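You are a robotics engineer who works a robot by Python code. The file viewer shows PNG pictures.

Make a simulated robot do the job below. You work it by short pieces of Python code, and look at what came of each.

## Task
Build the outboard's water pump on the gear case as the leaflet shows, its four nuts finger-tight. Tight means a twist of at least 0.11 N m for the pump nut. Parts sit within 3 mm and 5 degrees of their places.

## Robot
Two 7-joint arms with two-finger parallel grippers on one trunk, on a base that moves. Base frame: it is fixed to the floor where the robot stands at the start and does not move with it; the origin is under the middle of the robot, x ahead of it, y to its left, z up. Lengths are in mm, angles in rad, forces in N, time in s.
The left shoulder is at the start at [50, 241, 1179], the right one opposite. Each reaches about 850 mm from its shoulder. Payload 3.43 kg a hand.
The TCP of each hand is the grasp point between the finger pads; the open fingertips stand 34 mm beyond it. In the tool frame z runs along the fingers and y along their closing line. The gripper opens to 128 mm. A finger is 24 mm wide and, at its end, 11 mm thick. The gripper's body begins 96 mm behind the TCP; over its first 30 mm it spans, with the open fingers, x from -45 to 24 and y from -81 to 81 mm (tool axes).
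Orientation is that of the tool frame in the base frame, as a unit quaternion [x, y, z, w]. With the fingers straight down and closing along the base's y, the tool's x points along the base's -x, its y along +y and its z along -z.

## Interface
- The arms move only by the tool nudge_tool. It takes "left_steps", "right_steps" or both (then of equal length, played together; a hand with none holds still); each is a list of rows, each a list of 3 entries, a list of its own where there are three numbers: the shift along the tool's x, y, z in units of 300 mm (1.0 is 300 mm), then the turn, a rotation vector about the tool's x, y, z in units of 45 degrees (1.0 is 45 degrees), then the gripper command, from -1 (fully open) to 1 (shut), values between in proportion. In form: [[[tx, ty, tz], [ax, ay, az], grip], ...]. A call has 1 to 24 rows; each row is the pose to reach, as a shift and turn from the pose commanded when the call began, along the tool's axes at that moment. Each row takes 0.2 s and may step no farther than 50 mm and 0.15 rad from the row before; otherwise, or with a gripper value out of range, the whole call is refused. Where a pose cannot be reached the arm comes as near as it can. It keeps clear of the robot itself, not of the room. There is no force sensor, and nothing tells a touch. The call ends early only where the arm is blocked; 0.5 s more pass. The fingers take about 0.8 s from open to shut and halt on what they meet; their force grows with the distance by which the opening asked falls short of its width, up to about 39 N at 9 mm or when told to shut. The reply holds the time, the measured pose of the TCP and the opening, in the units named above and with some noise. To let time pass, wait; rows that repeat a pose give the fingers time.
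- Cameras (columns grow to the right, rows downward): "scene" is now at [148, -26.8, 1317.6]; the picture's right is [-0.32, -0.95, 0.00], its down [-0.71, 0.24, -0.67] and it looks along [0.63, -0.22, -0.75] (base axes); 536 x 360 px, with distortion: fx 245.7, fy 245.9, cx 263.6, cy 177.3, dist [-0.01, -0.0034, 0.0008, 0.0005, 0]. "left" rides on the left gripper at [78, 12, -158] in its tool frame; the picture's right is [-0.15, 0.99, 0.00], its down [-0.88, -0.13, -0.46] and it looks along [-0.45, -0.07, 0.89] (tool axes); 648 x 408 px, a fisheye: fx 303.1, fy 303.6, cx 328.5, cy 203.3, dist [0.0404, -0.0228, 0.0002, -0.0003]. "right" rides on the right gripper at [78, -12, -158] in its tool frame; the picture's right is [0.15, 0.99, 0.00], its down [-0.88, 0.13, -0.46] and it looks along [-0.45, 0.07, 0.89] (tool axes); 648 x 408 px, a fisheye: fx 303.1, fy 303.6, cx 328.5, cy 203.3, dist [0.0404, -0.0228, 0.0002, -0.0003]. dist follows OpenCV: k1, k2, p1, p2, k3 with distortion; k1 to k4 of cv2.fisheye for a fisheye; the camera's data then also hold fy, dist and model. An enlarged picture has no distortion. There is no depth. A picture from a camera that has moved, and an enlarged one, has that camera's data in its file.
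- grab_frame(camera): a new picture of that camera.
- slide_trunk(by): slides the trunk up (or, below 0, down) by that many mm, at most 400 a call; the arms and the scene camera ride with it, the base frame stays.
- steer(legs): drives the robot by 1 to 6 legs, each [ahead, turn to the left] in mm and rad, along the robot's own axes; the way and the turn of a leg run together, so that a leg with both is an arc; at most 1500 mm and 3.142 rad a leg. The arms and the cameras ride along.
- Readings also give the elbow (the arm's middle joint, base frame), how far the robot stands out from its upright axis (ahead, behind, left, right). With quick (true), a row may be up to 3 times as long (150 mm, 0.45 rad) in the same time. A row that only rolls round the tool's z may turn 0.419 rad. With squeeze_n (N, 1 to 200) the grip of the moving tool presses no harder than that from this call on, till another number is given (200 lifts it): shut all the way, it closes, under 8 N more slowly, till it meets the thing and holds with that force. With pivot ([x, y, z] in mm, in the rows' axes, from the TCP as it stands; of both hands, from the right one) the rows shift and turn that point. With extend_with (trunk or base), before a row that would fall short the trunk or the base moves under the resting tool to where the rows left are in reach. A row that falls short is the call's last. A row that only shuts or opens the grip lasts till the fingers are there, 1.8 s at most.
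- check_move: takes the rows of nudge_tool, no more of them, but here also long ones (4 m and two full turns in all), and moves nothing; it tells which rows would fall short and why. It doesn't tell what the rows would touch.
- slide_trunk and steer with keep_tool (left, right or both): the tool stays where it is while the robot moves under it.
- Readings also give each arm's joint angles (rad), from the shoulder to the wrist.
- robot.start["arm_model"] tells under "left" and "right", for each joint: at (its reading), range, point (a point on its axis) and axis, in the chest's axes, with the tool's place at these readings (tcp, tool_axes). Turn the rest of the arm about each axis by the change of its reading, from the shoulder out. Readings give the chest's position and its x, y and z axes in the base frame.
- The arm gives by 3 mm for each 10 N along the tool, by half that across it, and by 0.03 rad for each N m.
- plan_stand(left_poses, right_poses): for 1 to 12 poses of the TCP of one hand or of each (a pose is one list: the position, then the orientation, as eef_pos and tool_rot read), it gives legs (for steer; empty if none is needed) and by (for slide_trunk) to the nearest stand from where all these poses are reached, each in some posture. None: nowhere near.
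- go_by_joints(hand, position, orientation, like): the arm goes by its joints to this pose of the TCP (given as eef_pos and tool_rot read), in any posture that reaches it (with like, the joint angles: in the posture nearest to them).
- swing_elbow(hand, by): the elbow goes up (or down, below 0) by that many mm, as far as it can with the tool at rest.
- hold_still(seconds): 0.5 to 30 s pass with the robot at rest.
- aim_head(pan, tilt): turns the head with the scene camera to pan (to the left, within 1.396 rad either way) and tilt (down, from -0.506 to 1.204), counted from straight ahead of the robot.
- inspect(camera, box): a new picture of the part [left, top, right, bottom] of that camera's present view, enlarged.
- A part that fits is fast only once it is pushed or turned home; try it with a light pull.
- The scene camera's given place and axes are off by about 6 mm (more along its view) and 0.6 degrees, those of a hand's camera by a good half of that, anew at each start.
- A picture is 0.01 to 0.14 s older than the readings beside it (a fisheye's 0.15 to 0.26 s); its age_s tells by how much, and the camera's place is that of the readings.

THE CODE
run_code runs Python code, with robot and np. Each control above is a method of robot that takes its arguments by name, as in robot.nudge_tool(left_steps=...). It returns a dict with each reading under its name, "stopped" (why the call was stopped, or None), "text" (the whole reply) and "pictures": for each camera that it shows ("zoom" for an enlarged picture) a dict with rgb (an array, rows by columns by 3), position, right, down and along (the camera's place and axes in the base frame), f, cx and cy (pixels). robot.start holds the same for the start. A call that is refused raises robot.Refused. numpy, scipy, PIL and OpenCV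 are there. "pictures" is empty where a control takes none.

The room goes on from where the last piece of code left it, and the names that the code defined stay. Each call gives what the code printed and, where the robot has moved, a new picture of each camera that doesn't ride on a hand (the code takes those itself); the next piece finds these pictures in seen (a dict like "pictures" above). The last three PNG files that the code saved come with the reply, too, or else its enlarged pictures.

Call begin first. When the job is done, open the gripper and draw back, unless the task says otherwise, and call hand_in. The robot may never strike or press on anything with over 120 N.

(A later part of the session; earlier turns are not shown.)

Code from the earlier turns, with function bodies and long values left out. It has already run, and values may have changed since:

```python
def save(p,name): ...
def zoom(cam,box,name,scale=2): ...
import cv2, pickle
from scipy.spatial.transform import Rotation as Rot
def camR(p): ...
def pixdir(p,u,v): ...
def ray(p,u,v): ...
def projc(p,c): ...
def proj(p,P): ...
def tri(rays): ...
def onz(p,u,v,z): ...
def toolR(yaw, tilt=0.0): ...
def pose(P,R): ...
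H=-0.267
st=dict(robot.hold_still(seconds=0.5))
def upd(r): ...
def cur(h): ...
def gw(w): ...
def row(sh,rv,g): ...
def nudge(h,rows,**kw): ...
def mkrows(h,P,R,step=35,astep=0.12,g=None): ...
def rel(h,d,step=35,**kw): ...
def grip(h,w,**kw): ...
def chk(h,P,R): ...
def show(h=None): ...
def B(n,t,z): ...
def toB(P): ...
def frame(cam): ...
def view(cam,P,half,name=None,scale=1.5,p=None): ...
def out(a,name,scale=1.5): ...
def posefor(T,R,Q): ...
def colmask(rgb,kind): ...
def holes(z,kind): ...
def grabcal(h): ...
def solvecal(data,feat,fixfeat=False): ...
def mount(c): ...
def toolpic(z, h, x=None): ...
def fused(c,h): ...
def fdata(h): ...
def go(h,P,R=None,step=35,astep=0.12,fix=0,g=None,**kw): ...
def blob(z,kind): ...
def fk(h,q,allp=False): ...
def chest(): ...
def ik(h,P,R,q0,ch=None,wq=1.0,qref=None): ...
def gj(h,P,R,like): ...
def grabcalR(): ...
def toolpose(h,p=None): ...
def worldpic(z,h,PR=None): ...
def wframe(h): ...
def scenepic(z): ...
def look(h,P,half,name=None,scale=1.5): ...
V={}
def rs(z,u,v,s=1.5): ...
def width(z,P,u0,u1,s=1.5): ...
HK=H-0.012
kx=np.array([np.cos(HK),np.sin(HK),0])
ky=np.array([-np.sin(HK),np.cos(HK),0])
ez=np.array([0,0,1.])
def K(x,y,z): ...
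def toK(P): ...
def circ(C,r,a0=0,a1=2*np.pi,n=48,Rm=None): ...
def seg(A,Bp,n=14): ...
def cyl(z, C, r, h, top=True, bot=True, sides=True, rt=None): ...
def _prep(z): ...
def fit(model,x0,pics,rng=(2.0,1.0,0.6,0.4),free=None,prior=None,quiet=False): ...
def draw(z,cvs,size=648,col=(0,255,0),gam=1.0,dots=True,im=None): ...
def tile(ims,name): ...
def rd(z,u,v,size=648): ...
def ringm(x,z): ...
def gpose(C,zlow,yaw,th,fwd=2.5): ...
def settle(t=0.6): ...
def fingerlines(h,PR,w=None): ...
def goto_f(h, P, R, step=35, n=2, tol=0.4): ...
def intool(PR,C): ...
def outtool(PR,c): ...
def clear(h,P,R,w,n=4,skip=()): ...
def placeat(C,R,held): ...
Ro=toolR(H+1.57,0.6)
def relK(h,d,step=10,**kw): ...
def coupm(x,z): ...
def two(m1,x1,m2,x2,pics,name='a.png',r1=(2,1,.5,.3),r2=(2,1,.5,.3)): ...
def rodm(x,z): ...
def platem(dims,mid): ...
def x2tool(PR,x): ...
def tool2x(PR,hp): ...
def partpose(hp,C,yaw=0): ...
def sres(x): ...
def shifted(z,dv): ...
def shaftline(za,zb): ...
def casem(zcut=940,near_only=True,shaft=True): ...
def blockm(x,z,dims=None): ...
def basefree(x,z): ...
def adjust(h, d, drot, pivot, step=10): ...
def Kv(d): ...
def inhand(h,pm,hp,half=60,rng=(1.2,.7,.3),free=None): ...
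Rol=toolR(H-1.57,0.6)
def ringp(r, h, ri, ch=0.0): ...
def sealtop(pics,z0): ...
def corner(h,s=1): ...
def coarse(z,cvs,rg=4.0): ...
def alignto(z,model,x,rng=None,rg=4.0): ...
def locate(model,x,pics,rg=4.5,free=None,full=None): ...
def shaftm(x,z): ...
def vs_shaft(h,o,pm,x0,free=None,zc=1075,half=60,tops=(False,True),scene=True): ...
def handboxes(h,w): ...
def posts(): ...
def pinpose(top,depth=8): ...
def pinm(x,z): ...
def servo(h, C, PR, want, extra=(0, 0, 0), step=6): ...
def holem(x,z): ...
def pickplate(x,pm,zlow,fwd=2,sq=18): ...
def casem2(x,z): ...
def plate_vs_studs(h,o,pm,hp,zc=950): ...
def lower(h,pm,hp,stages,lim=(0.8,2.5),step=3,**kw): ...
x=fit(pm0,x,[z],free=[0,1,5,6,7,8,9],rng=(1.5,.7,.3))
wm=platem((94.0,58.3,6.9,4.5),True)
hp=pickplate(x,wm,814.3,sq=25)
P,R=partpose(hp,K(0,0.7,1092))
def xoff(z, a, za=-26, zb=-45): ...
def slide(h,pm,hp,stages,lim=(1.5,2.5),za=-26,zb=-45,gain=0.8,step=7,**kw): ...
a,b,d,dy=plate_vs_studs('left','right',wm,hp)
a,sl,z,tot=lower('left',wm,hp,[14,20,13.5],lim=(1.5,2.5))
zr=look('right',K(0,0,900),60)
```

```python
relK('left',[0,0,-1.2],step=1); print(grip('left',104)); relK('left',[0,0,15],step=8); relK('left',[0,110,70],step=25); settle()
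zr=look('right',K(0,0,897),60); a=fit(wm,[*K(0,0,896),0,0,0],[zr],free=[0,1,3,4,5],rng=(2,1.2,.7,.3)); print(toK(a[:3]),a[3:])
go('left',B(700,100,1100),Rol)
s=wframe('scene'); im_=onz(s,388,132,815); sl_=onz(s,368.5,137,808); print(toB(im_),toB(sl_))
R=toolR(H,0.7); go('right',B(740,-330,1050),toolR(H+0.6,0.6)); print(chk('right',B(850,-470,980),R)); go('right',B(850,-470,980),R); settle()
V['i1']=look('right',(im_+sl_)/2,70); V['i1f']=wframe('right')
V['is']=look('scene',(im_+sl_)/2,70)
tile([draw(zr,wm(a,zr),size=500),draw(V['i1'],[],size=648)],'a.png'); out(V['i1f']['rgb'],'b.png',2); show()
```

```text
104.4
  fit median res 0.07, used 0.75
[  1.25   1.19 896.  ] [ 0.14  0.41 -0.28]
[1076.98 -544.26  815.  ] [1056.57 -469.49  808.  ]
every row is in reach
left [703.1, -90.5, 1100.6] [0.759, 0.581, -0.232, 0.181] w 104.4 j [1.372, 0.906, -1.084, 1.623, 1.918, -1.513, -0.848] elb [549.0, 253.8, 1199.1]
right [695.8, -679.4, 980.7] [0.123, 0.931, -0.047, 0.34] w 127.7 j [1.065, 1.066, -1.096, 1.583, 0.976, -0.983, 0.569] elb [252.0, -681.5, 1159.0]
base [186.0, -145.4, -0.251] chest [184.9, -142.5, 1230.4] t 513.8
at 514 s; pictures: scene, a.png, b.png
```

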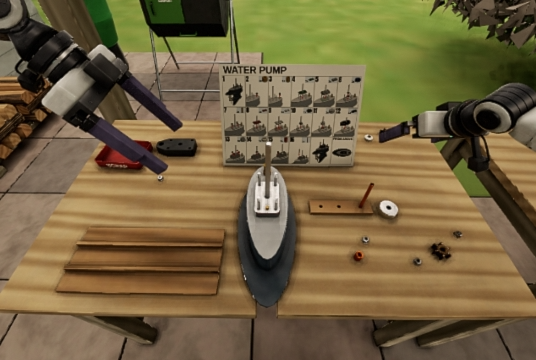

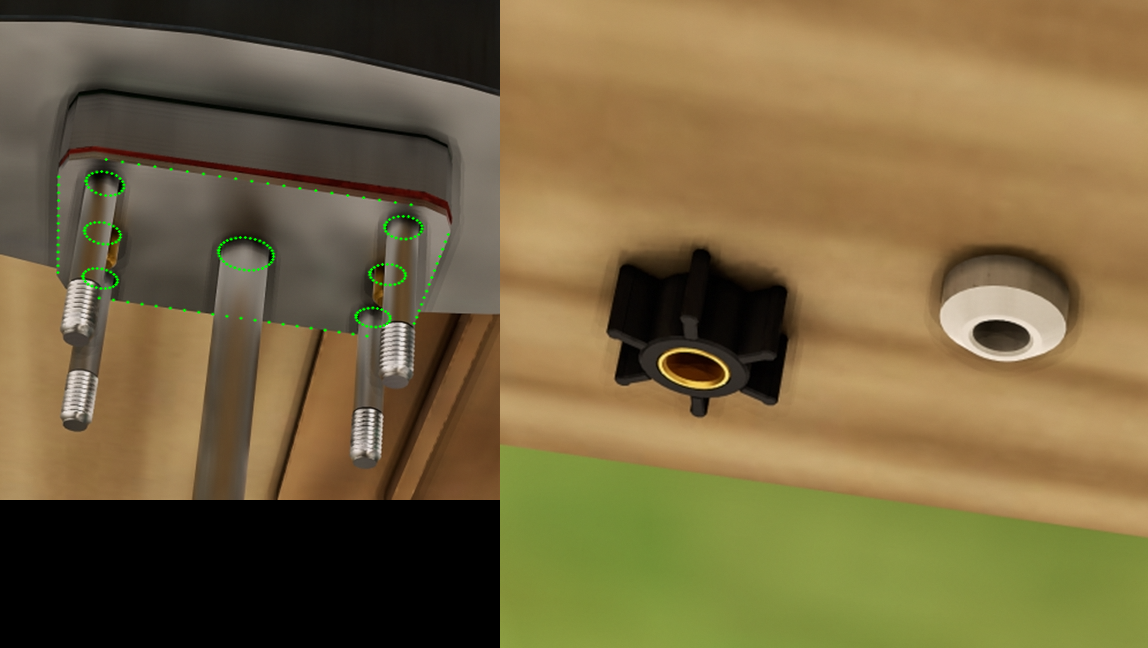

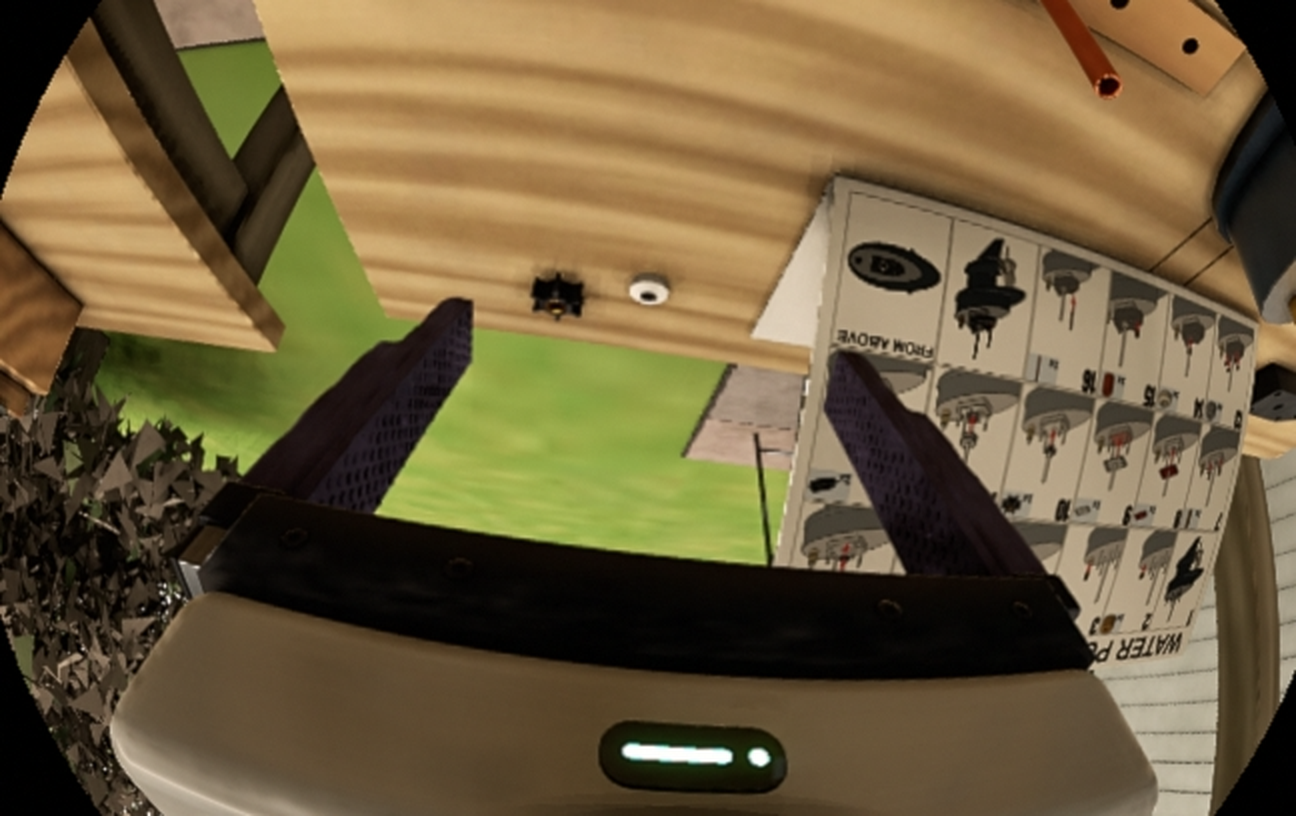

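```python
pf=V['i1f']
print('leaf corner',toB(onz(pf,837/2,178/2,800)),'brace',toB(onz(pf,752/2,337/2,800)),'bench corner',toB(onz(pf,385/2,317/2,800)))
for zt in(818,820,822): print(zt,toB(onz(V['i1'],193,368,zt)))
print(toB(onz(V['i1'],501,338,812)))
s=wframe('scene'); print('front edge',toB(onz(s,150,313,800)),toB(onz(s,400,313,800)),'leaf',toB(onz(s,223,165,800)),toB(onz(s,354,166,800)))
imp=onz(V['i1'],193,368,820); sli=onz(V['i1'],501,338,812)
c0,Rc0=chest()
def chest_at(dyaw,dz=0,dxy=(0,0)): return c0+B(dxy[0],dxy[1],dz),Rot.from_euler('z',dyaw).as_matrix()@Rc0
for dyaw in(0.6,0.75):
  for dz in(0,-60,-120):
    for th in(0.6,0.85):
        o=[]
        for C,yw in[(imp,-0.25),(sli,0.15)]:
            P,R=gpose(C,803,H+yw,th); q,e=ik('right',P,R,np.array([1.0,1.0,-1.1,1.0,1.0,-1.0,0.5]),ch=chest_at(dyaw,dz)); o.append((q.round(2).tolist(),round(e,1)))
        print(dyaw,dz,th,o)
```

```text
leaf corner [ 919.09 -376.49  800.  ] brace [1111.29 -378.79  800.  ] bench corner [1156.59 -705.43  800.  ]
818 [1076.98 -537.95  818.  ]
820 [1073.66 -537.5   820.  ]
822 [1070.34 -537.04  822.  ]
[1056.44 -469.85  812.  ]
front edge [485.7 147.2 800. ] [ 487.94 -381.46  800.  ] leaf [921.51  41.69 800.  ] [ 918.73 -386.28  800.  ]
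0.6 0 0.6 [([0.9, 1.0, -0.89, 0.13, 1.52, -0.63, -0.16], 9.3), ([0.63, 1.12, -0.63, 0.49, 1.62, -0.72, -0.47], 0.0)]
0.6 0 0.85 [([0.57, 1.22, -1.05, 0.66, 1.23, -0.25, 0.62], 0.0), ([0.11, 1.16, -0.26, 0.8, 1.76, -0.38, -0.49], 0.1)]
0.6 -60 0.6 [([0.9, 1.15, -0.84, 0.39, 1.36, -0.78, 0.03], 0.0), ([0.66, 1.3, -0.8, 0.73, 1.68, -0.75, -0.28], 0.0)]
0.6 -60 0.85 [([0.67, 1.4, -1.16, 0.89, 1.14, -0.34, 0.79], 0.0), ([0.28, 1.46, -0.8, 1.0, 2.1, -0.25, -0.38], 0.1)]
0.6 -120 0.6 [([0.97, 1.28, -0.91, 0.59, 1.33, -0.89, 0.15], 0.0), ([0.57, 1.36, -0.51, 0.84, 1.5, -0.91, -0.19], 0.1)]
0.6 -120 0.85 [([0.37, 1.49, -0.69, 1.02, 1.14, -0.5, 0.71], 0.2), ([-0.11, 1.11, 0.45, 1.12, 1.16, -0.8, -0.2], 0.0)]
0.75 0 0.6 [([0.64, 1.17, -0.8, 0.13, 1.81, -0.64, -0.26], 3.1), ([0.03, 1.29, -0.28, 0.61, 1.9, -0.64, -0.49], 0.0)]
0.75 0 0.85 [([0.38, 1.42, -1.3, 0.74, 1.38, -0.05, 0.91], 0.0), ([0.51, 1.49, -1.58, 0.85, 0.91, 0.28, 1.22], 0.0)]
0.75 -60 0.6 [([0.51, 1.43, -0.94, 0.54, 1.85, -0.64, 0.05], 0.0), ([0.72, 1.57, -1.38, 0.81, 2.36, -0.54, -0.48], 0.0)]
0.75 -60 0.85 [([0.66, 1.6, -1.52, 0.94, 1.24, -0.14, 1.04], 0.0), ([0.38, 1.66, -1.36, 1.04, 0.69, 0.22, 1.42], 0.1)]
0.75 -120 0.6 [([0.84, 1.57, -1.24, 0.69, 1.8, -0.72, 0.14], 0.0), ([-0.07, 1.13, 0.74, 0.91, 1.0, -1.18, -0.32], 0.0)]
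0.75 -120 0.85 [([0.88, 1.73, -1.55, 1.07, 1.35, -0.28, 0.81], 0.0), ([1.62, 1.85, -2.03, 1.16, 1.95, -0.35, -0.28], 0.1)]
at 514 s; pictures: none, as the robot has not moved
```

```python
def zoomr(cam,box,rot=False,size=700,gam=0.8):
    z=robot.inspect(camera=cam,box=box)['pictures']['zoom']; im=z['rgb'][::-1,::-1] if rot else z['rgb']
    s=size/im.shape[0]; im=cv2.resize(np.ascontiguousarray(im),None,fx=s,fy=s,interpolation=cv2.INTER_CUBIC); return (255*(im/255.)**gam).astype(np.uint8)
out(zoomr('right',[455,180,565,240],True),'a.png',1)
out(zoomr('scene',[288,103,342,139]),'b.png',1)
```

```text
at 514 s; pictures: a.png, b.png
```

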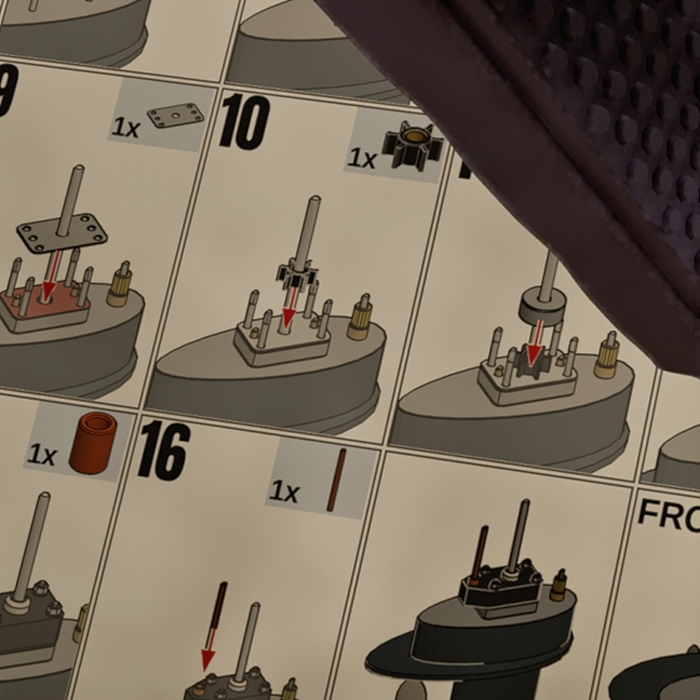

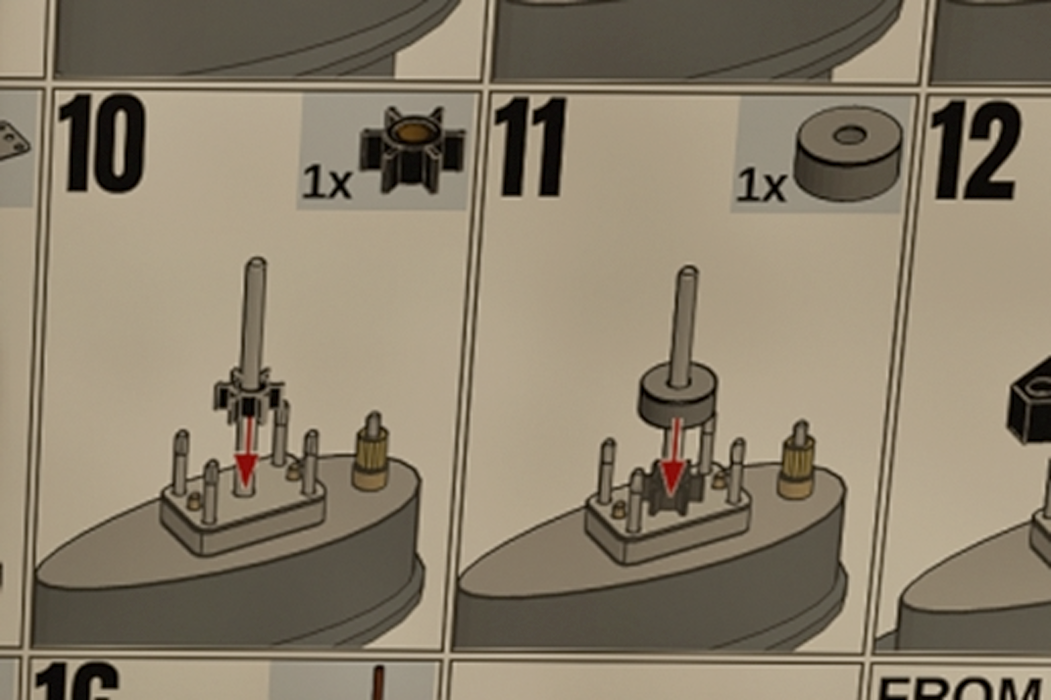

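```python
go('right',B(700,-520,1060),toolR(H-0.2,0.4),g=gw(70)); go('right',B(540,-600,1120),toolR(H-0.6,0.3)); go('left',B(640,130,1130),toolR(H-0.8,0.2)); settle()
f1=wframe('left'); f1r=wframe('right')
r=upd(robot.slide_trunk(by=-50)); show(); print(st['stands out'])
f2_=wframe('left')
tile([f1['rgb'],f2_['rgb']],'a.png'); out(f1r['rgb'],'b.png',1.5)
```

```text
go err right [-3.66  4.31 -2.5 ] 0.008
left [650.1, -43.4, 1078.6] [0.506, 0.857, -0.053, 0.084] w 104.4 j [1.639, 0.956, -1.211, 1.981, 1.737, -1.738, 0.246] elb [540.2, 265.2, 1202.4]
right [358.4, -717.1, 1069.7] [0.418, 0.897, -0.064, 0.133] w 74.1 j [1.286, 1.888, -0.942, 2.133, 1.606, -1.639, 0.887] elb [25.0, -658.5, 1215.6]
base [186.0, -145.4, -0.251] chest [185.9, -143.0, 1180.7] t 522.4
[483.0, 280.0, 552.0, 603.0]
at 522 s; pictures: scene, a.png, b.png
```

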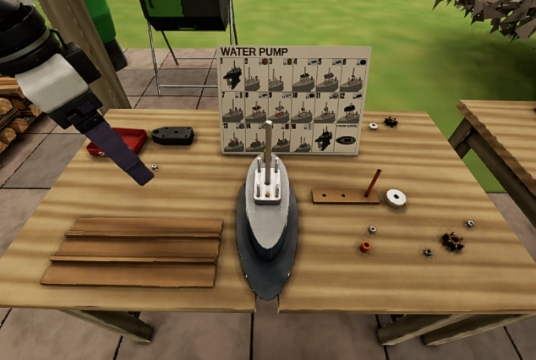

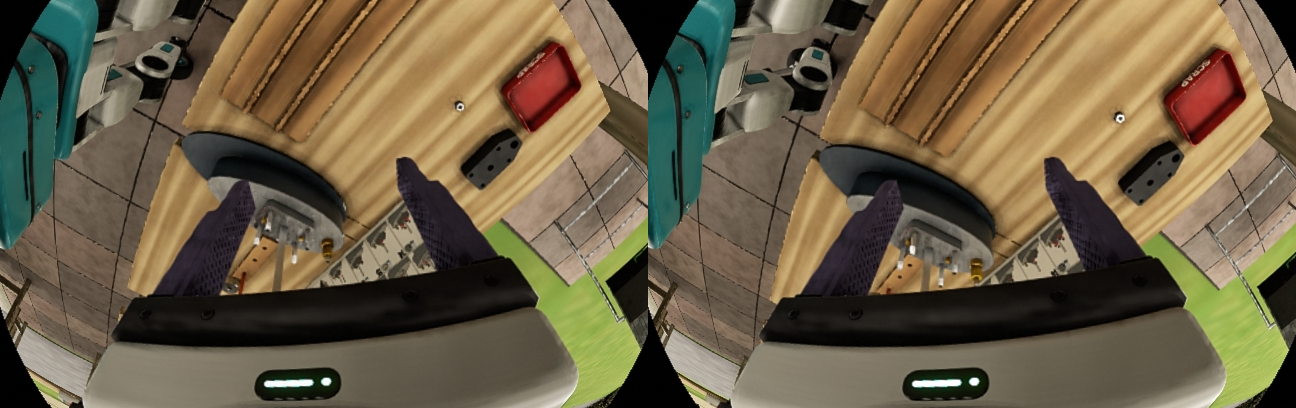

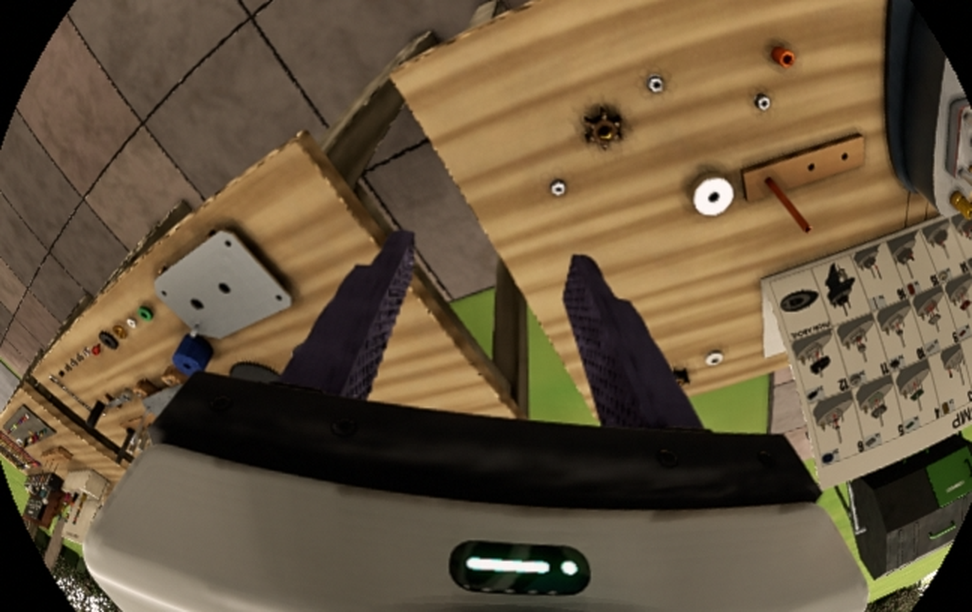

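```python
def torobot(P):
    x,y,hd=st['robot x, y, heading']; return Rot.from_euler('z',-hd).apply(np.array(P)-[x,y,0])
for nm,p,uv in[('knee hi',f1,(170,70)),('knee lo',f2_,(185,78)),('left knee lo',f2_,(215,28)),('wheel',f1,(193,66)),('pelvis',f1,(68,158)),('chest',f1,(25,235))]:
    o,dv=ray(p,*uv); o=torobot(o); dv=torobot(dv+[*st['robot x, y, heading'][:2],0])
    print(nm,[(o+dv*(yy-o[1])/dv[1]).round() for yy in((-110,-150,-200) if 'left' not in nm else(60,100,140))])
print(torobot(B(486,-100,800)),torobot(B(486,-500,800)))
```

```text
knee hi [array([  71., -110.,  372.]), array([  44., -150.,  287.]), array([   9., -200.,  179.])]
knee lo [array([ 129., -110.,  319.]), array([ 107., -150.,  233.]), array([  80., -200.,  125.])]
left knee lo [array([131.,  60., 254.]), array([168., 100., 409.]), array([204., 140., 563.])]
wheel [array([ 108., -110.,  255.]), array([  84., -150.,  158.]), array([  54., -200.,   37.])]
pelvis [array([  92., -110.,  893.]), array([  67., -150.,  857.]), array([  35., -200.,  811.])]
chest [array([ 129., -110., 1069.]), array([ 108., -150., 1049.]), array([  80., -200., 1025.])]
[268.05 -13.12 800.  ] [ 261.65 -413.07  800.  ]
at 522 s; pictures: none, as the robot has not moved
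```

```python
r=upd(robot.steer(legs=[[0,0.7]])); r=upd(robot.slide_trunk(by=-40)); show()
print(toB(cur('right')[0]))
r=upd(robot.aim_head(pan=-0.95,tilt=0.7))
R=toolR(H-0.1,0.7); print(chk('right',B(800,-500,1000),R))
go('right',B(780,-480,1010),R,g=gw(70)); 
P,R=gpose(imp,803,H-0.14,0.7,fwd=2)
print(chk('right',P+[0,0,50],R)); print(chk('right',P,R)); show('right')
```

```text
left [480.3, 230.3, 1039.6] [0.187, 0.977, -0.021, 0.097] w 104.4 j [1.644, 0.955, -1.216, 1.979, 1.738, -1.737, 0.244] elb [201.0, 398.6, 1163.7]
right [684.5, -473.0, 1028.9] [0.09, 0.985, -0.013, 0.148] w 70.9 j [1.271, 1.892, -0.932, 2.136, 1.609, -1.632, 0.888] elb [389.2, -643.1, 1175.6]
base [185.1, -143.7, 0.438] chest [185.2, -142.5, 1139.6] t 526.6
[ 785.04 -275.64 1028.9 ]
every row is in reach
every row is in reach
every row is in reach
right [625.8, -670.0, 1013.0] [0.17, 0.925, -0.062, 0.334] w 70.0 j [1.574, 2.557, -1.381, 2.175, 1.377, -1.101, 0.473] elb [188.1, -615.8, 1144.5]
base [185.1, -143.7, 0.438] chest [185.3, -143.7, 1143.2] t 530.5
at 531 s; pictures: scene
```

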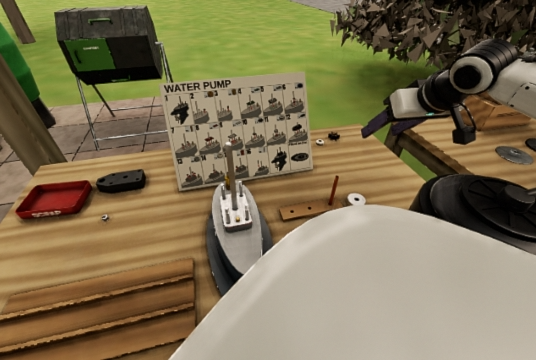

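```python
go('right',B(850,-545,1000),R); go('right',P+[0,0,90],R,step=25); print(goto_f('right',P+[0,0,35],R,n=1,step=15)); settle(); show('right')
z=look('right',imp,40); V['i2']=z
f=wframe('right')
tile([draw(z,fingerlines('right',z['tool']),gam=0.6),f['rgb']],'a.png')
```

```text
(array([-0.41,  0.66,  1.24]), array([ 0.14, -0.07,  0.03]))
right [879.8, -794.9, 872.9] [0.191, 0.92, -0.069, 0.335] w 70.0 j [1.435, 1.581, -1.838, 0.824, 1.805, -0.583, 0.075] elb [476.5, -617.3, 1131.3]
base [185.1, -143.7, 0.438] chest [185.3, -143.7, 1143.1] t 535.6
at 536 s; pictures: scene, a.png
```

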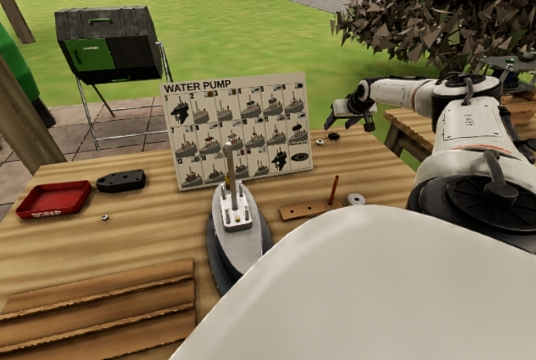

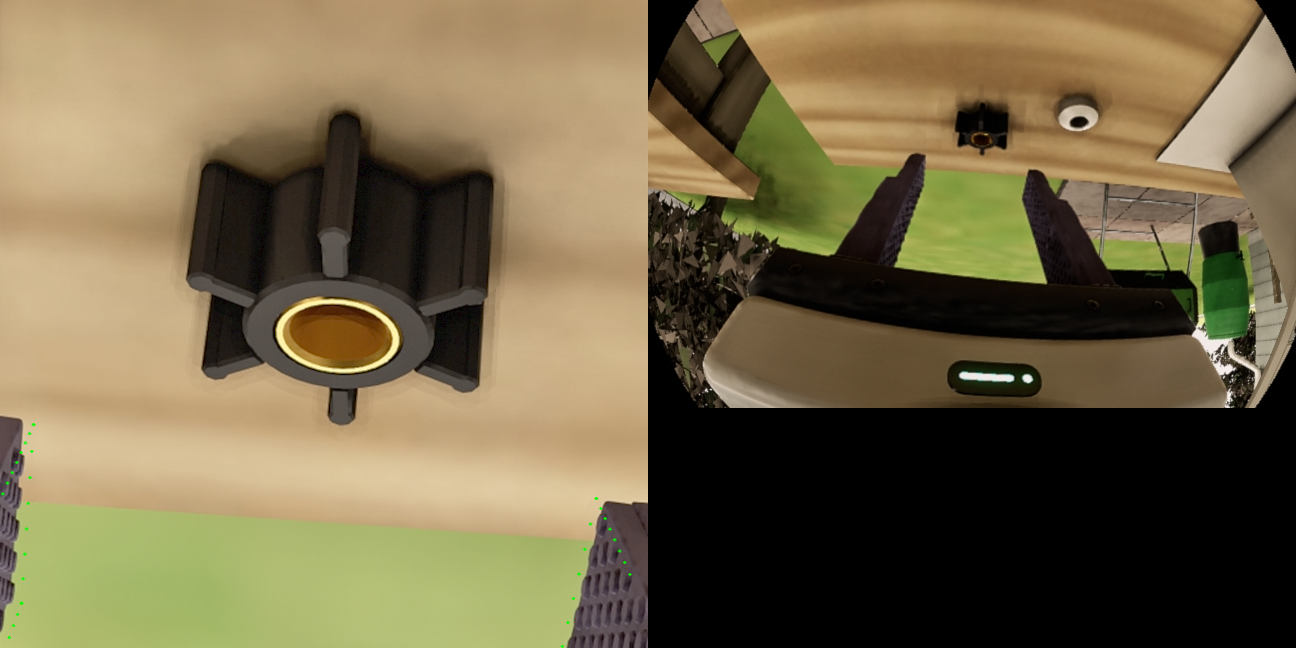

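```python
# height from the near vane's tip, foot on the bench
o,dv=rd(z,345,122); F=o+dv*(800-o[2])/dv[2]
o,dv=rd(z,334,236); T=o+dv*((F-o)[:2]@dv[:2])/(dv[:2]@dv[:2]); print(toB(F),toB(T))
print(tri([rd(z,338.5,334.5),rd(V['i1'],193,368)]))
zt=820
def oz(z,u,v,zt,size=648):
    o,dv=rd(z,u,v,size); return o+dv*(zt-o[2])/dv[2]
C=oz(z,338.5,334.5,zt); print(toB(C))
tips=[oz(z,u,v,zt-0.5) for u,v in[(334,236),(471,296),(467,385),(342,418),(217,372),(202,282)]]
for t in tips: dd=toB(t)-toB(C); print(np.hypot(*dd[:2]).round(2),np.degrees(np.arctan2(dd[1],dd[0])).round(1))
print('hub',np.linalg.norm(oz(z,243,326,zt)-oz(z,434,342,zt)),'brass',np.linalg.norm(oz(z,275,329,zt)-oz(z,403,340,zt)),'bore',np.linalg.norm(oz(z,289,330,zt)-oz(z,391,339,zt)),'tip dia',np.linalg.norm(oz(z,318,236,zt)-oz(z,351,238,zt)))
```

```text
[1056.12 -535.87  800.  ] [1056.12 -535.89  817.45]
(array([ 878.6 , -794.75,  830.37]), [0.56, 0.56])
[1072.53 -535.4   820.  ]
19.01 -179.2
18.64 118.0
20.1 57.9
20.47 0.4
19.8 -57.2
19.11 -117.7
hub 24.59204473168511 brass 16.489943401766173 bore 13.141624795284914 tip dia 3.8975717475885205
at 536 s; pictures: none, as the robot has not moved
```

```python
imp=oz(z,338.5,334.5,818); print(toB(imp))
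yi=H+np.radians(0.3-30)
P,R=gpose(imp,803,yi,0.6,fwd=2); print(chk('right',P,R))
pts=np.array([[x_,y_,z_] for (lo,hi) in handboxes('right',58).values() for x_ in(lo[0],hi[0]) for y_ in(lo[1],hi[1]) for z_ in(lo[2],hi[2])])
W=np.array([toB(P+R.apply(p)) for p in pts]); print('max t of hand',W[:,1].max())
go('right',P+[0,0,32],R,step=15,astep=0.08,g=gw(60)); settle(); show('right')
def impm(x,z):
    Rm=(Rot.from_euler('z',HK)*Rot.from_rotvec(np.array(x[3:6])/50)).as_matrix(); C=np.array(x[:3])
    cv=[circ(C,8.15,Rm=Rm,n=40),circ(C,7.3,Rm=Rm,n=40)]
    return cv
z=look('right',imp,40); x=locate(impm,[*imp,0,0,0],[z],free=[0,1]); print(toB(x[:3]))
f=wframe('right')
tile([draw(z,impm(x,z)+fingerlines('right',z['tool']),gam=0.6),f['rgb']],'a.png')
```

```text
[1075.38 -535.6   818.  ]
every row is in reach
max t of hand -384.9984572546077
right [887.0, -792.6, 870.6] [0.366, 0.883, -0.113, 0.273] w 60.8 j [1.449, 1.407, -1.805, 0.672, 1.491, -0.817, 0.63] elb [523.2, -583.9, 1128.8]
base [185.1, -143.7, 0.438] chest [185.3, -143.7, 1143.1] t 537.5
  fit median res 0.05, used 0.97
[1075.61 -536.18  818.  ]
at 538 s; pictures: scene, a.png
```

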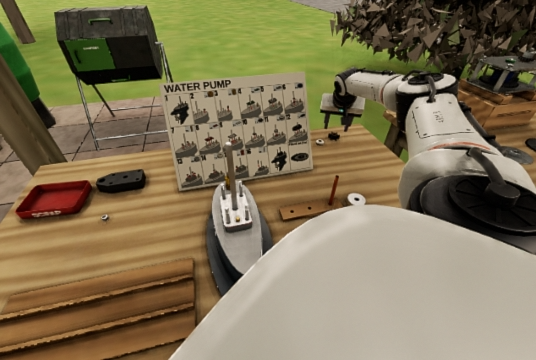

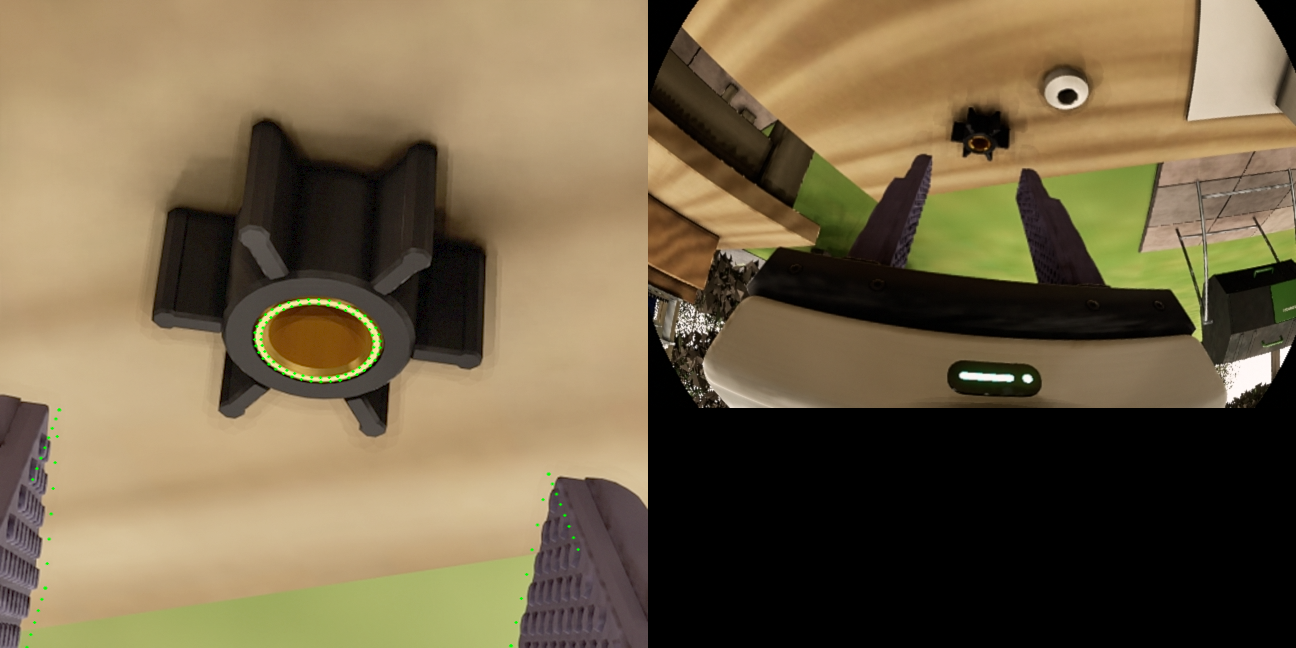

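```python
imp=x[:3].copy(); P,R=gpose(imp,804,yi,0.6,fwd=1.5)
want=R.inv().apply(imp-P); print(servo('right',imp,z['tool'],want,[0,0,8],step=10)); settle()
z=look('right',imp,40); x=locate(impm,[*imp,0,0,0],[z],free=[0,1]); print(intool(z['tool'],x[:3]),want)
print(servo('right',x[:3],z['tool'],want,step=4)); print(grip('right',0,squeeze_n=20)); settle()
z0=look('right',imp,35); x0=locate(impm,[*imp,0,0,0],[z0],free=[0,1]); hp=x2tool(z0['tool'],x0); print(hp[0])
rel('right',[0,0,10],step=4); rel('right',[0,0,50],step=15); settle()
a,sl,z=inhand('right',impm,hp,half=35,free=[0,1,3,4])
tile([draw(z0,impm(x0,z0),gam=0.6),draw(z,impm(a,z),gam=0.6)],'a.png'); show('right')
```

```text
[  0.82  -0.21 -23.68]
  fit median res 0.06, used 0.88
[ 7.18  1.83 28.9 ] [ 2.86 -0.   23.29]
[ 1.02  1.57 -7.07]
41.8
  fit median res 0.03, used 0.90
[ 2.42 -0.18 25.1 ]
  at [ 361.08 -429.72  878.04] [ 0.25 -0.25  0.01] slip [ 0.08 -0.01  0.    0.28 -0.22  0.  ]
right [889.8, -792.6, 899.6] [0.365, 0.882, -0.113, 0.274] w 41.8 j [1.513, 1.428, -1.733, 0.698, 1.395, -0.906, 0.621] elb [516.7, -591.4, 1138.4]
base [185.1, -143.7, 0.438] chest [185.3, -143.7, 1143.1] t 545.0
at 545 s; pictures: scene, a.png
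```

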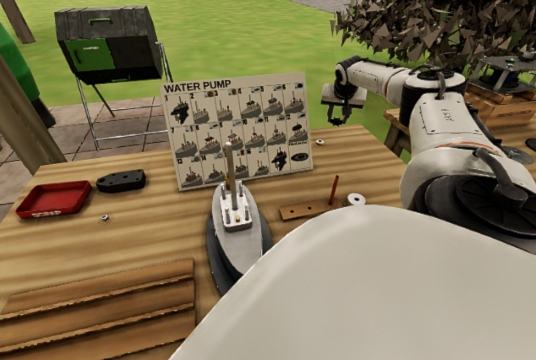

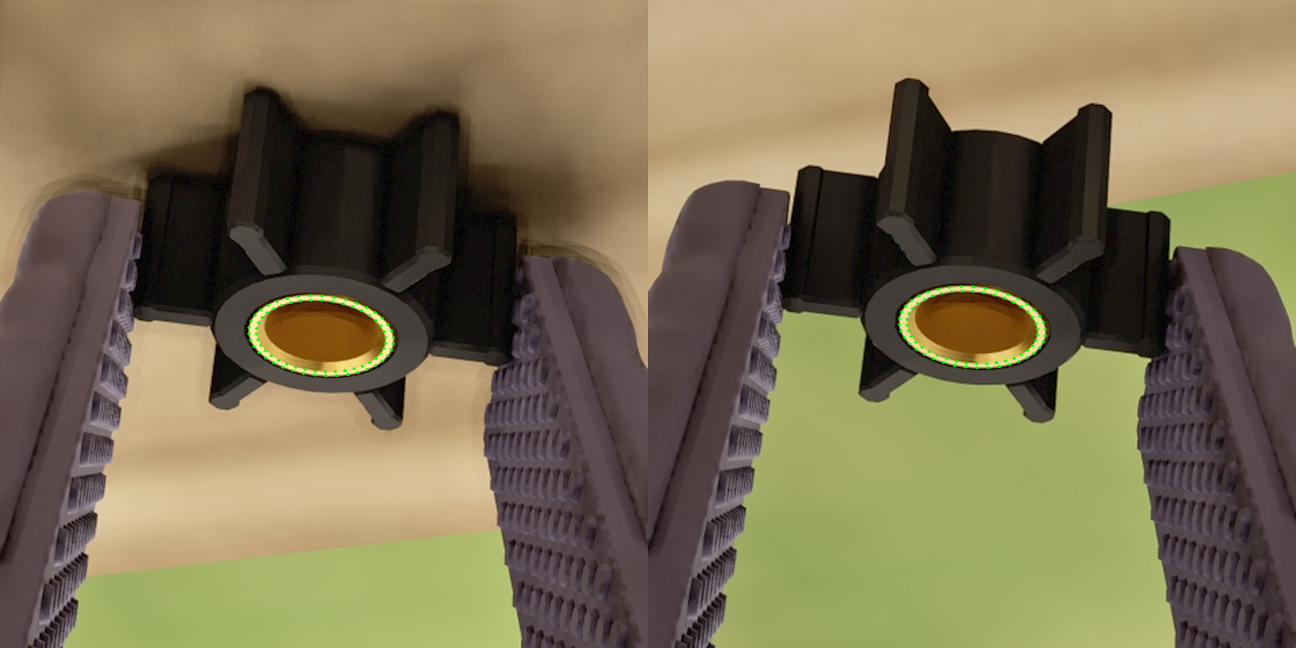

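```python
hp=(hp[0],toolR(HK,0.6).inv()*Rot.from_euler('z',HK))
Rn=toolR(H-0.15,0.6)
go('right',B(1030,-560,980),Rn,step=25); go('right',B(850,-520,1020),Rn); go('right',B(830,-400,1060),toolR(H+0.2,0.6)); show('right')
r=upd(robot.slide_trunk(by=60)); x_,y_,hd=st['robot x, y, heading']
r=upd(robot.steer(legs=[[0,float(H+0.005-hd)]])); r=upd(robot.aim_head(pan=0,tilt=0.85)); show(); print(toB(cur('right')[0]),toB(cur('left')[0]))
a,sl,z=inhand('right',impm,(hp[0],cur('right')[1].inv()*Rot.from_euler('z',HK)),half=35,free=[0,1,3,4]); out(draw(z,impm(a,z),gam=0.6),'a.png',1)
```

```text
right [694.4, -604.7, 1058.1] [0.032, 0.955, -0.011, 0.295] w 41.8 j [1.775, 2.196, -1.307, 2.026, 1.463, -1.44, 0.307] elb [295.7, -649.8, 1122.9]
base [185.1, -143.7, 0.438] chest [184.9, -142.7, 1152.4] t 549.1
left [652.8, -48.5, 1099.0] [0.511, 0.854, -0.052, 0.084] w 104.4 j [1.593, 0.963, -1.206, 2.0, 1.703, -1.717, 0.244] elb [542.9, 261.0, 1226.9]
right [278.1, -824.6, 1117.5] [0.359, 0.886, -0.112, 0.273] w 41.8 j [1.787, 2.197, -1.321, 2.028, 1.452, -1.438, 0.309] elb [-55.0, -598.3, 1182.9]
base [180.7, -142.1, -0.264] chest [184.9, -142.6, 1215.1] t 554.5
[ 485.81 -722.01 1117.5 ] [ 642.47  125.45 1099.  ]
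  at [-217.78 -629.8  1095.82] [ 0.26  0.01 -0.  ] slip [0.04 0.03 0.   0.28 0.07 0.  ]
at 555 s; pictures: scene, a.png
```

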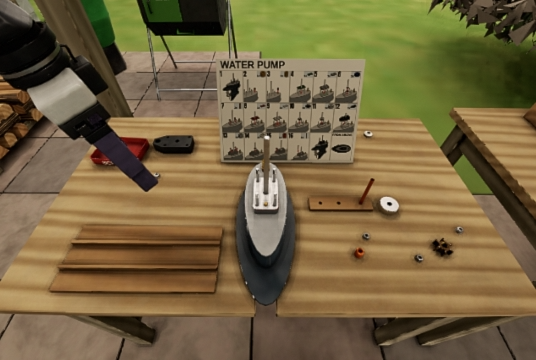

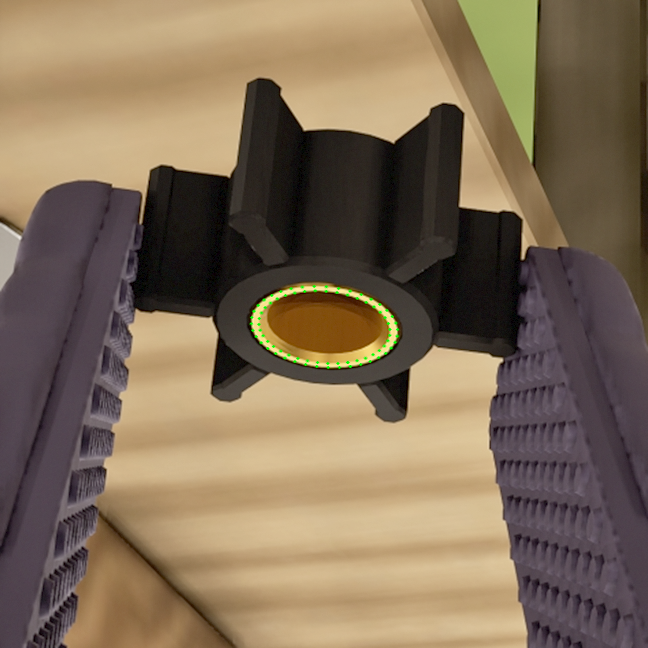

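```python
for zt in(1090,940,922,914):
    P,R=partpose(hp,K(0,0,zt)); print(zt,clear('right',P,R,42),ik('right',P,R,np.array([1.4,0.6,-1.2,1.9,1.0,-1.2,1.3])))
go('left',B(735,110,1110),toolR(H-1.65,0.75),g=-1)
P,R=partpose(hp,K(0,0.7,1097))
go('right',B(640,-400,1130),toolR(H,0.6)); go('right',B(700,-200,1135),R); go('right',P+[0,0,12],R,step=25); print(goto_f('right',P,R,step=10,n=1)); settle(); show()
def beads(x,z,h0=3,h1=16):
    Rm=(Rot.from_euler('z',HK)*Rot.from_rotvec(np.array(x[3:6])/50)).as_matrix(); C=np.array(x[:3])
    dv=C-z['position']; e=np.cross(dv,ez); e/=np.linalg.norm(e)
    T=[C+Rm@[19.5*np.cos(a),19.5*np.sin(a),0] for a in np.radians(30+60*np.arange(6))]
    cv=[]
    for s in(-1,1):
        t=max(T,key=lambda t:s*((t-z['position'])@e)/((t-z['position'])@dv)); cv.append(seg(t+s*1.95*e-h0*Rm[:,2],t+s*1.95*e-h1*Rm[:,2]))
    return cv
z=look('right',K(0,0,1075),40); zo=look('left',K(0,0,1075),40)
a=fit(impm,tool2x(z['tool'],hp),[z],free=[0,1],rng=(.7,.3))
tile([draw(z,impm(a,z)+shaftm(K(0,0.7,1065),z),gam=0.7),draw(zo,beads(a,zo)+shaftm(K(0,0.7,1065),zo),gam=0.7)],'a.png')
```

```text
1090 [(18.1, 'shaft', 'tip-1'), (18.4, 'shaft', 'tip+1'), (50.4, 'shaft', 'fin-1'), (50.5, 'shaft', 'fin+1')] (array([ 1.65,  0.27, -1.35,  1.86,  1.1 , -1.77,  1.5 ]), 0.005146244900066973)
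940 [(14.8, 'shaft', 'tip-1'), (15.1, 'stud+1+1', 'tip+1'), (15.1, 'stud+1-1', 'tip-1'), (15.2, 'shaft', 'tip+1')] (array([ 1.35,  0.29, -1.53,  1.89,  0.76, -1.62,  1.57]), 0.005614600388064126)
922 [(5.0, 'stud-1+1', 'fin+1'), (5.0, 'stud-1-1', 'fin-1'), (6.5, 'stud-1+1', 'tip+1'), (6.5, 'stud-1-1', 'tip-1')] (array([ 1.31,  0.29, -1.55,  1.87,  0.71, -1.6 ,  1.57]), 0.005781197872054206)
914 [(0.5, 'stud-1-1', 'fin-1'), (0.6, 'stud-1+1', 'fin+1'), (6.0, 'stud-1+1', 'tip+1'), (6.0, 'stud-1-1', 'tip-1')] (array([ 1.29,  0.29, -1.56,  1.87,  0.7 , -1.59,  1.57]), 0.005868876747565369)
go err right [2.07 2.2  5.3 ] 0.009
(array([-0.44,  0.95, -1.08]), array([-0.13, -0.36,  0.11]))
left [736.4, -87.8, 1109.8] [0.761, 0.535, -0.301, 0.21] w 128.0 j [1.368, 0.84, -1.018, 1.361, 2.037, -1.604, -1.068] elb [564.1, 231.8, 1179.9]
right [657.7, -282.5, 1117.7] [0.131, 0.946, -0.042, 0.295] w 41.8 j [1.758, 0.283, -1.45, 1.857, 1.185, -1.686, 1.539] elb [440.1, -529.4, 1275.4]
base [180.7, -142.1, -0.264] chest [184.6, -143.1, 1215.4] t 563.8
  fit median res 0.03, used 0.91
at 564 s; pictures: scene, a.png
```

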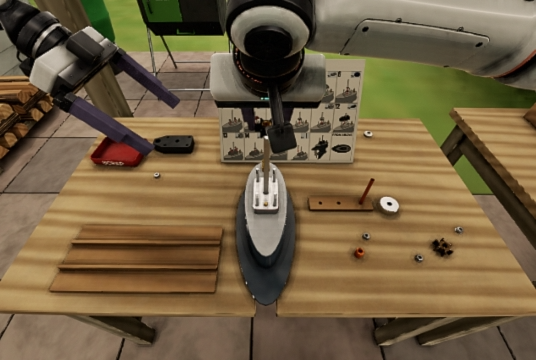

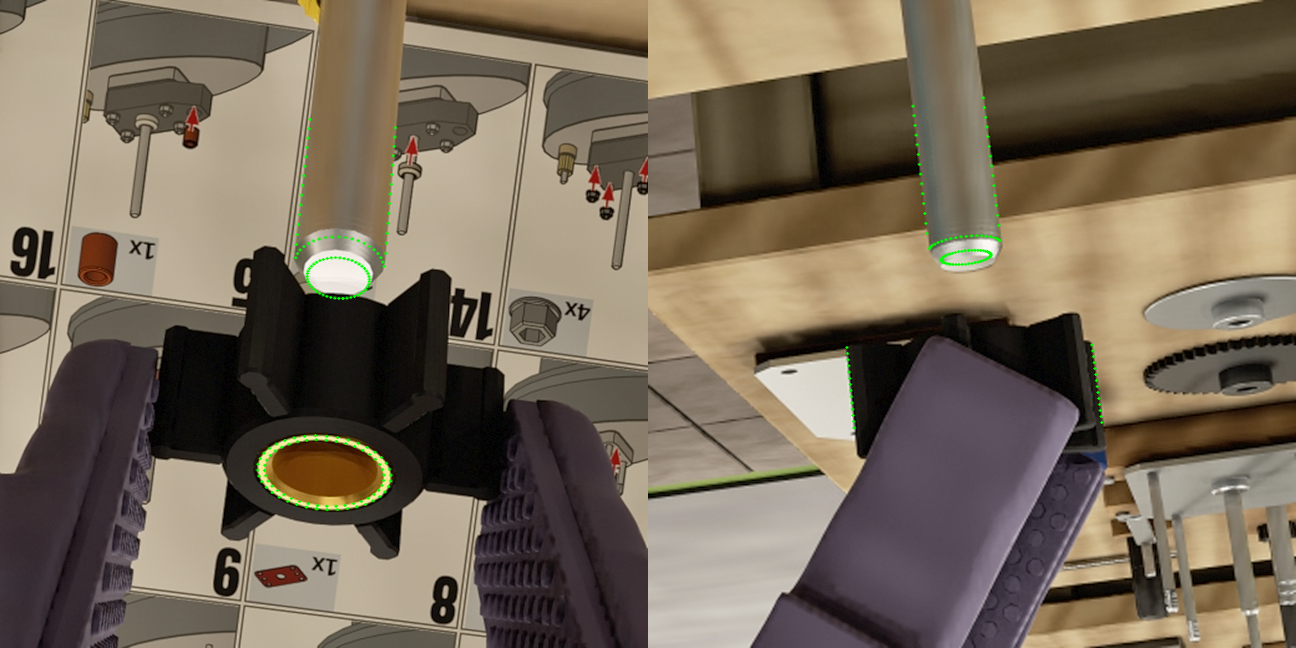

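```python
def lateral(z,curves,C,rng=(2,1,.5,.3)):
    dv=np.array(C)-z['position']; e=np.cross(dv,ez); e/=np.linalg.norm(e)
    y=fit(lambda y,zz:[c+y[0]*e for c in curves],[0],[z],rng=rng,quiet=True); return e,y[0]
def sidefix(views,C,tgt,name='a.png',gam=0.7):
    # views: (picture, part curves); tgt(z,C): target's curves if it stood on the part's axis
    A=[];bb=[];ims=[]
    for z,pc in views:
        e,yp=lateral(z,pc,C); tc=tgt(z,C); e,yt=lateral(z,tc,C,rng=(3,1.5,.7,.3)); A.append([e@kx,e@ky]); bb.append(yt-yp)
        ims.append(draw(z,[c+yp*e for c in pc]+[c+yt*e for c in tc],gam=gam,size=560))
    d=np.linalg.lstsq(np.array(A),np.array(bb),rcond=None)[0]; print('lateral',np.array(bb),'move',d); tile(ims,name); return d
def shaft_t(za,zb): return lambda z,C: cyl(z,np.array([C[0],C[1],za]),5.95,za-zb,top=False,bot=False)
d=sidefix([(z,impm(a,z)),(zo,beads(a,zo))],a[:3],shaft_t(1062,1035)); print(toK(a[:3]))
```

```text
lateral [ 0.77 -0.88] move [ 0.82 -0.71]
[  -0.83    1.16 1096.  ]
at 564 s; pictures: a.png
```

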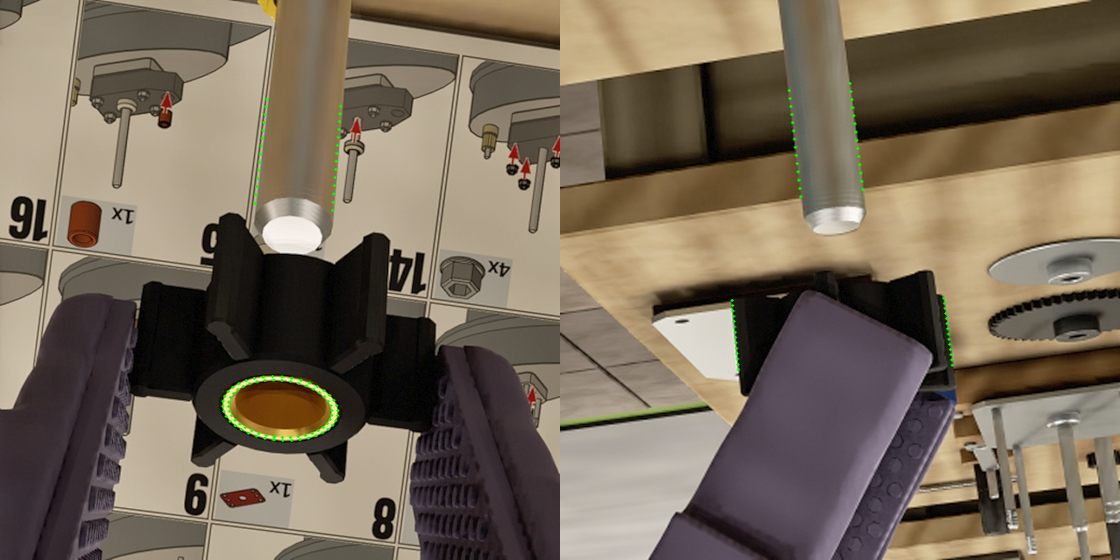

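```python
def slide2(h,o,pm,om,hp,stages,za,zb,half=40,lim=(1.5,4),gain=0.7,step=6,free=[0,1,3,4],d=(0,0)):
    tot=0
    for dz in stages:
        relK(h,[d[0]*gain,d[1]*gain,-dz],step=step); tot+=dz; settle(0.5); a,sl,z=inhand(h,pm,hp,half=half,free=free)
        zo=look(o,a[:3]-15*ez,half+8); a0=a.copy(); a0[3:5]=0
        d=sidefix([(z,pm(a,z)),(zo,om(a0,zo))],a[:3],shaft_t(a[2]+za,a[2]+zb))
        if np.abs(sl[:2]).max()>lim[0] or np.abs(sl[3:5]).max()>lim[1]: print('halt at',tot); break
        if np.linalg.norm(d)>2.5: d=d*0
    return a,d,tot
relK('right',[d[0],d[1],-8]); relK('right',[0,0,-16],step=2.5)
a,d,tot=slide2('right','left',impm,beads,hp,[6,25,28,28],-28,-45,half=45); print(tot+24)
```

```text
at [   0.97   -0.64 1065.17] [ 0.09 -0.11  0.11] slip [-0.12 -0.01  0.    0.21  0.1   0.  ]
lateral [-0.63  0.2 ] move [-0.14  0.62]
  at [   1.3     1.14 1040.35] [-2.35 -4.8   0.16] slip [ 0.43 -0.25  0.   -2.25 -4.53  0.  ]
lateral [-0.03 -0.22] move [0.22 0.04]
halt at 31
55
at 569 s; pictures: scene, a.png
```

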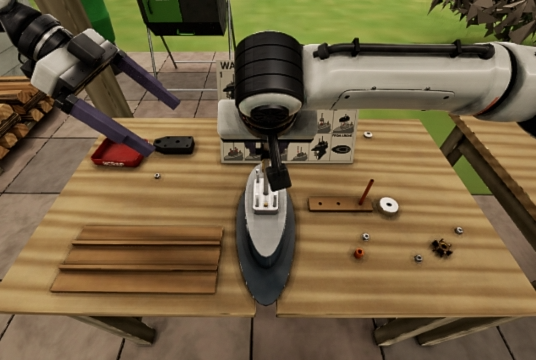

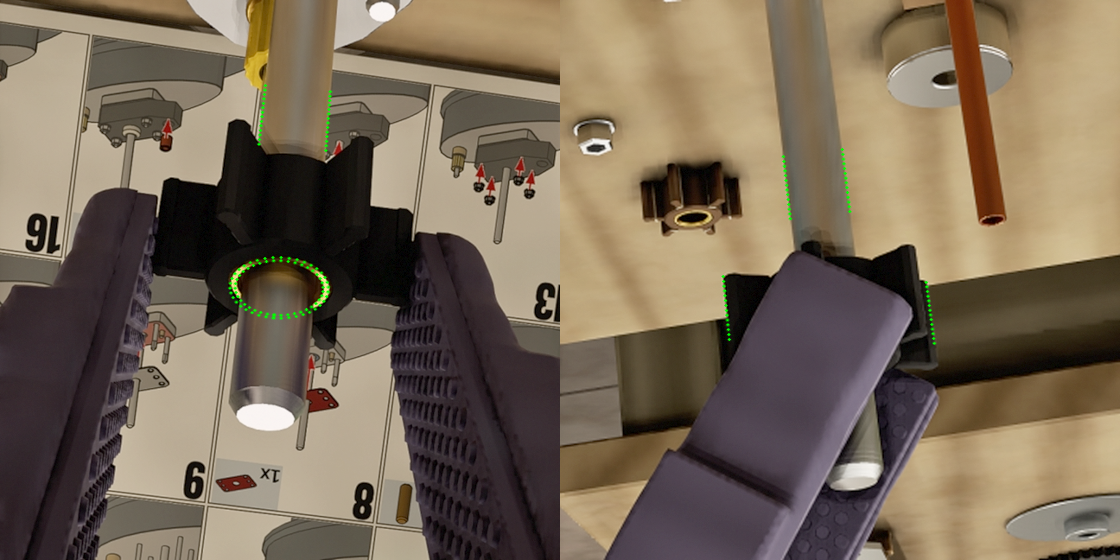

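```python
a,d,tot=slide2('right','left',impm,beads,hp,[25,25],-28,-45,half=45,free=[0,1],d=d)
go('left',B(735,110,1010),toolR(H-1.65,0.75))
a,d,tot2=slide2('right','left',impm,beads,hp,[24,22,18],-22,-29,half=45,free=[0,1],d=d); print(tot+tot2)
z=look('right',K(0,0,915),50); zo=look('left',K(0,0,915),50); tile([draw(z,[],gam=0.7),draw(zo,[],gam=0.7)],'b.png')
```

```text
at [   0.87    0.97 1014.71] [-0.09 -0.18  0.11] slip [-0.08 -0.02  0.    0.    0.    0.  ]
lateral [0.05 0.37] move [-0.38 -0.08]
  at [  0.4    1.68 991.24] [-0.15 -0.36  0.07] slip [-0.09 -0.04  0.    0.    0.    0.  ]
lateral [0.33 0.18] move [-0.21 -0.35]
go err left [ 3.32 -0.38  4.5 ] 0.003
  at [  0.03   0.55 967.06] [-0.04 -0.22  0.2 ] slip [-0.1  -0.02  0.    0.    0.    0.  ]
lateral [-1.01 -0.39] move [0.5  1.04]
  at [  0.03   1.23 944.32] [-0.05 -0.2   0.17] slip [-0.13 -0.01  0.    0.    0.    0.  ]
lateral [-1.15  0.06] move [0.07 1.15]
  at [  0.41   1.74 927.36] [-0.19 -0.24  0.03] slip [-0.13 -0.03  0.    0.    0.    0.  ]
lateral [-0.53  0.32] move [-0.27  0.52]
114
at 580 s; pictures: scene, a.png, b.png
```

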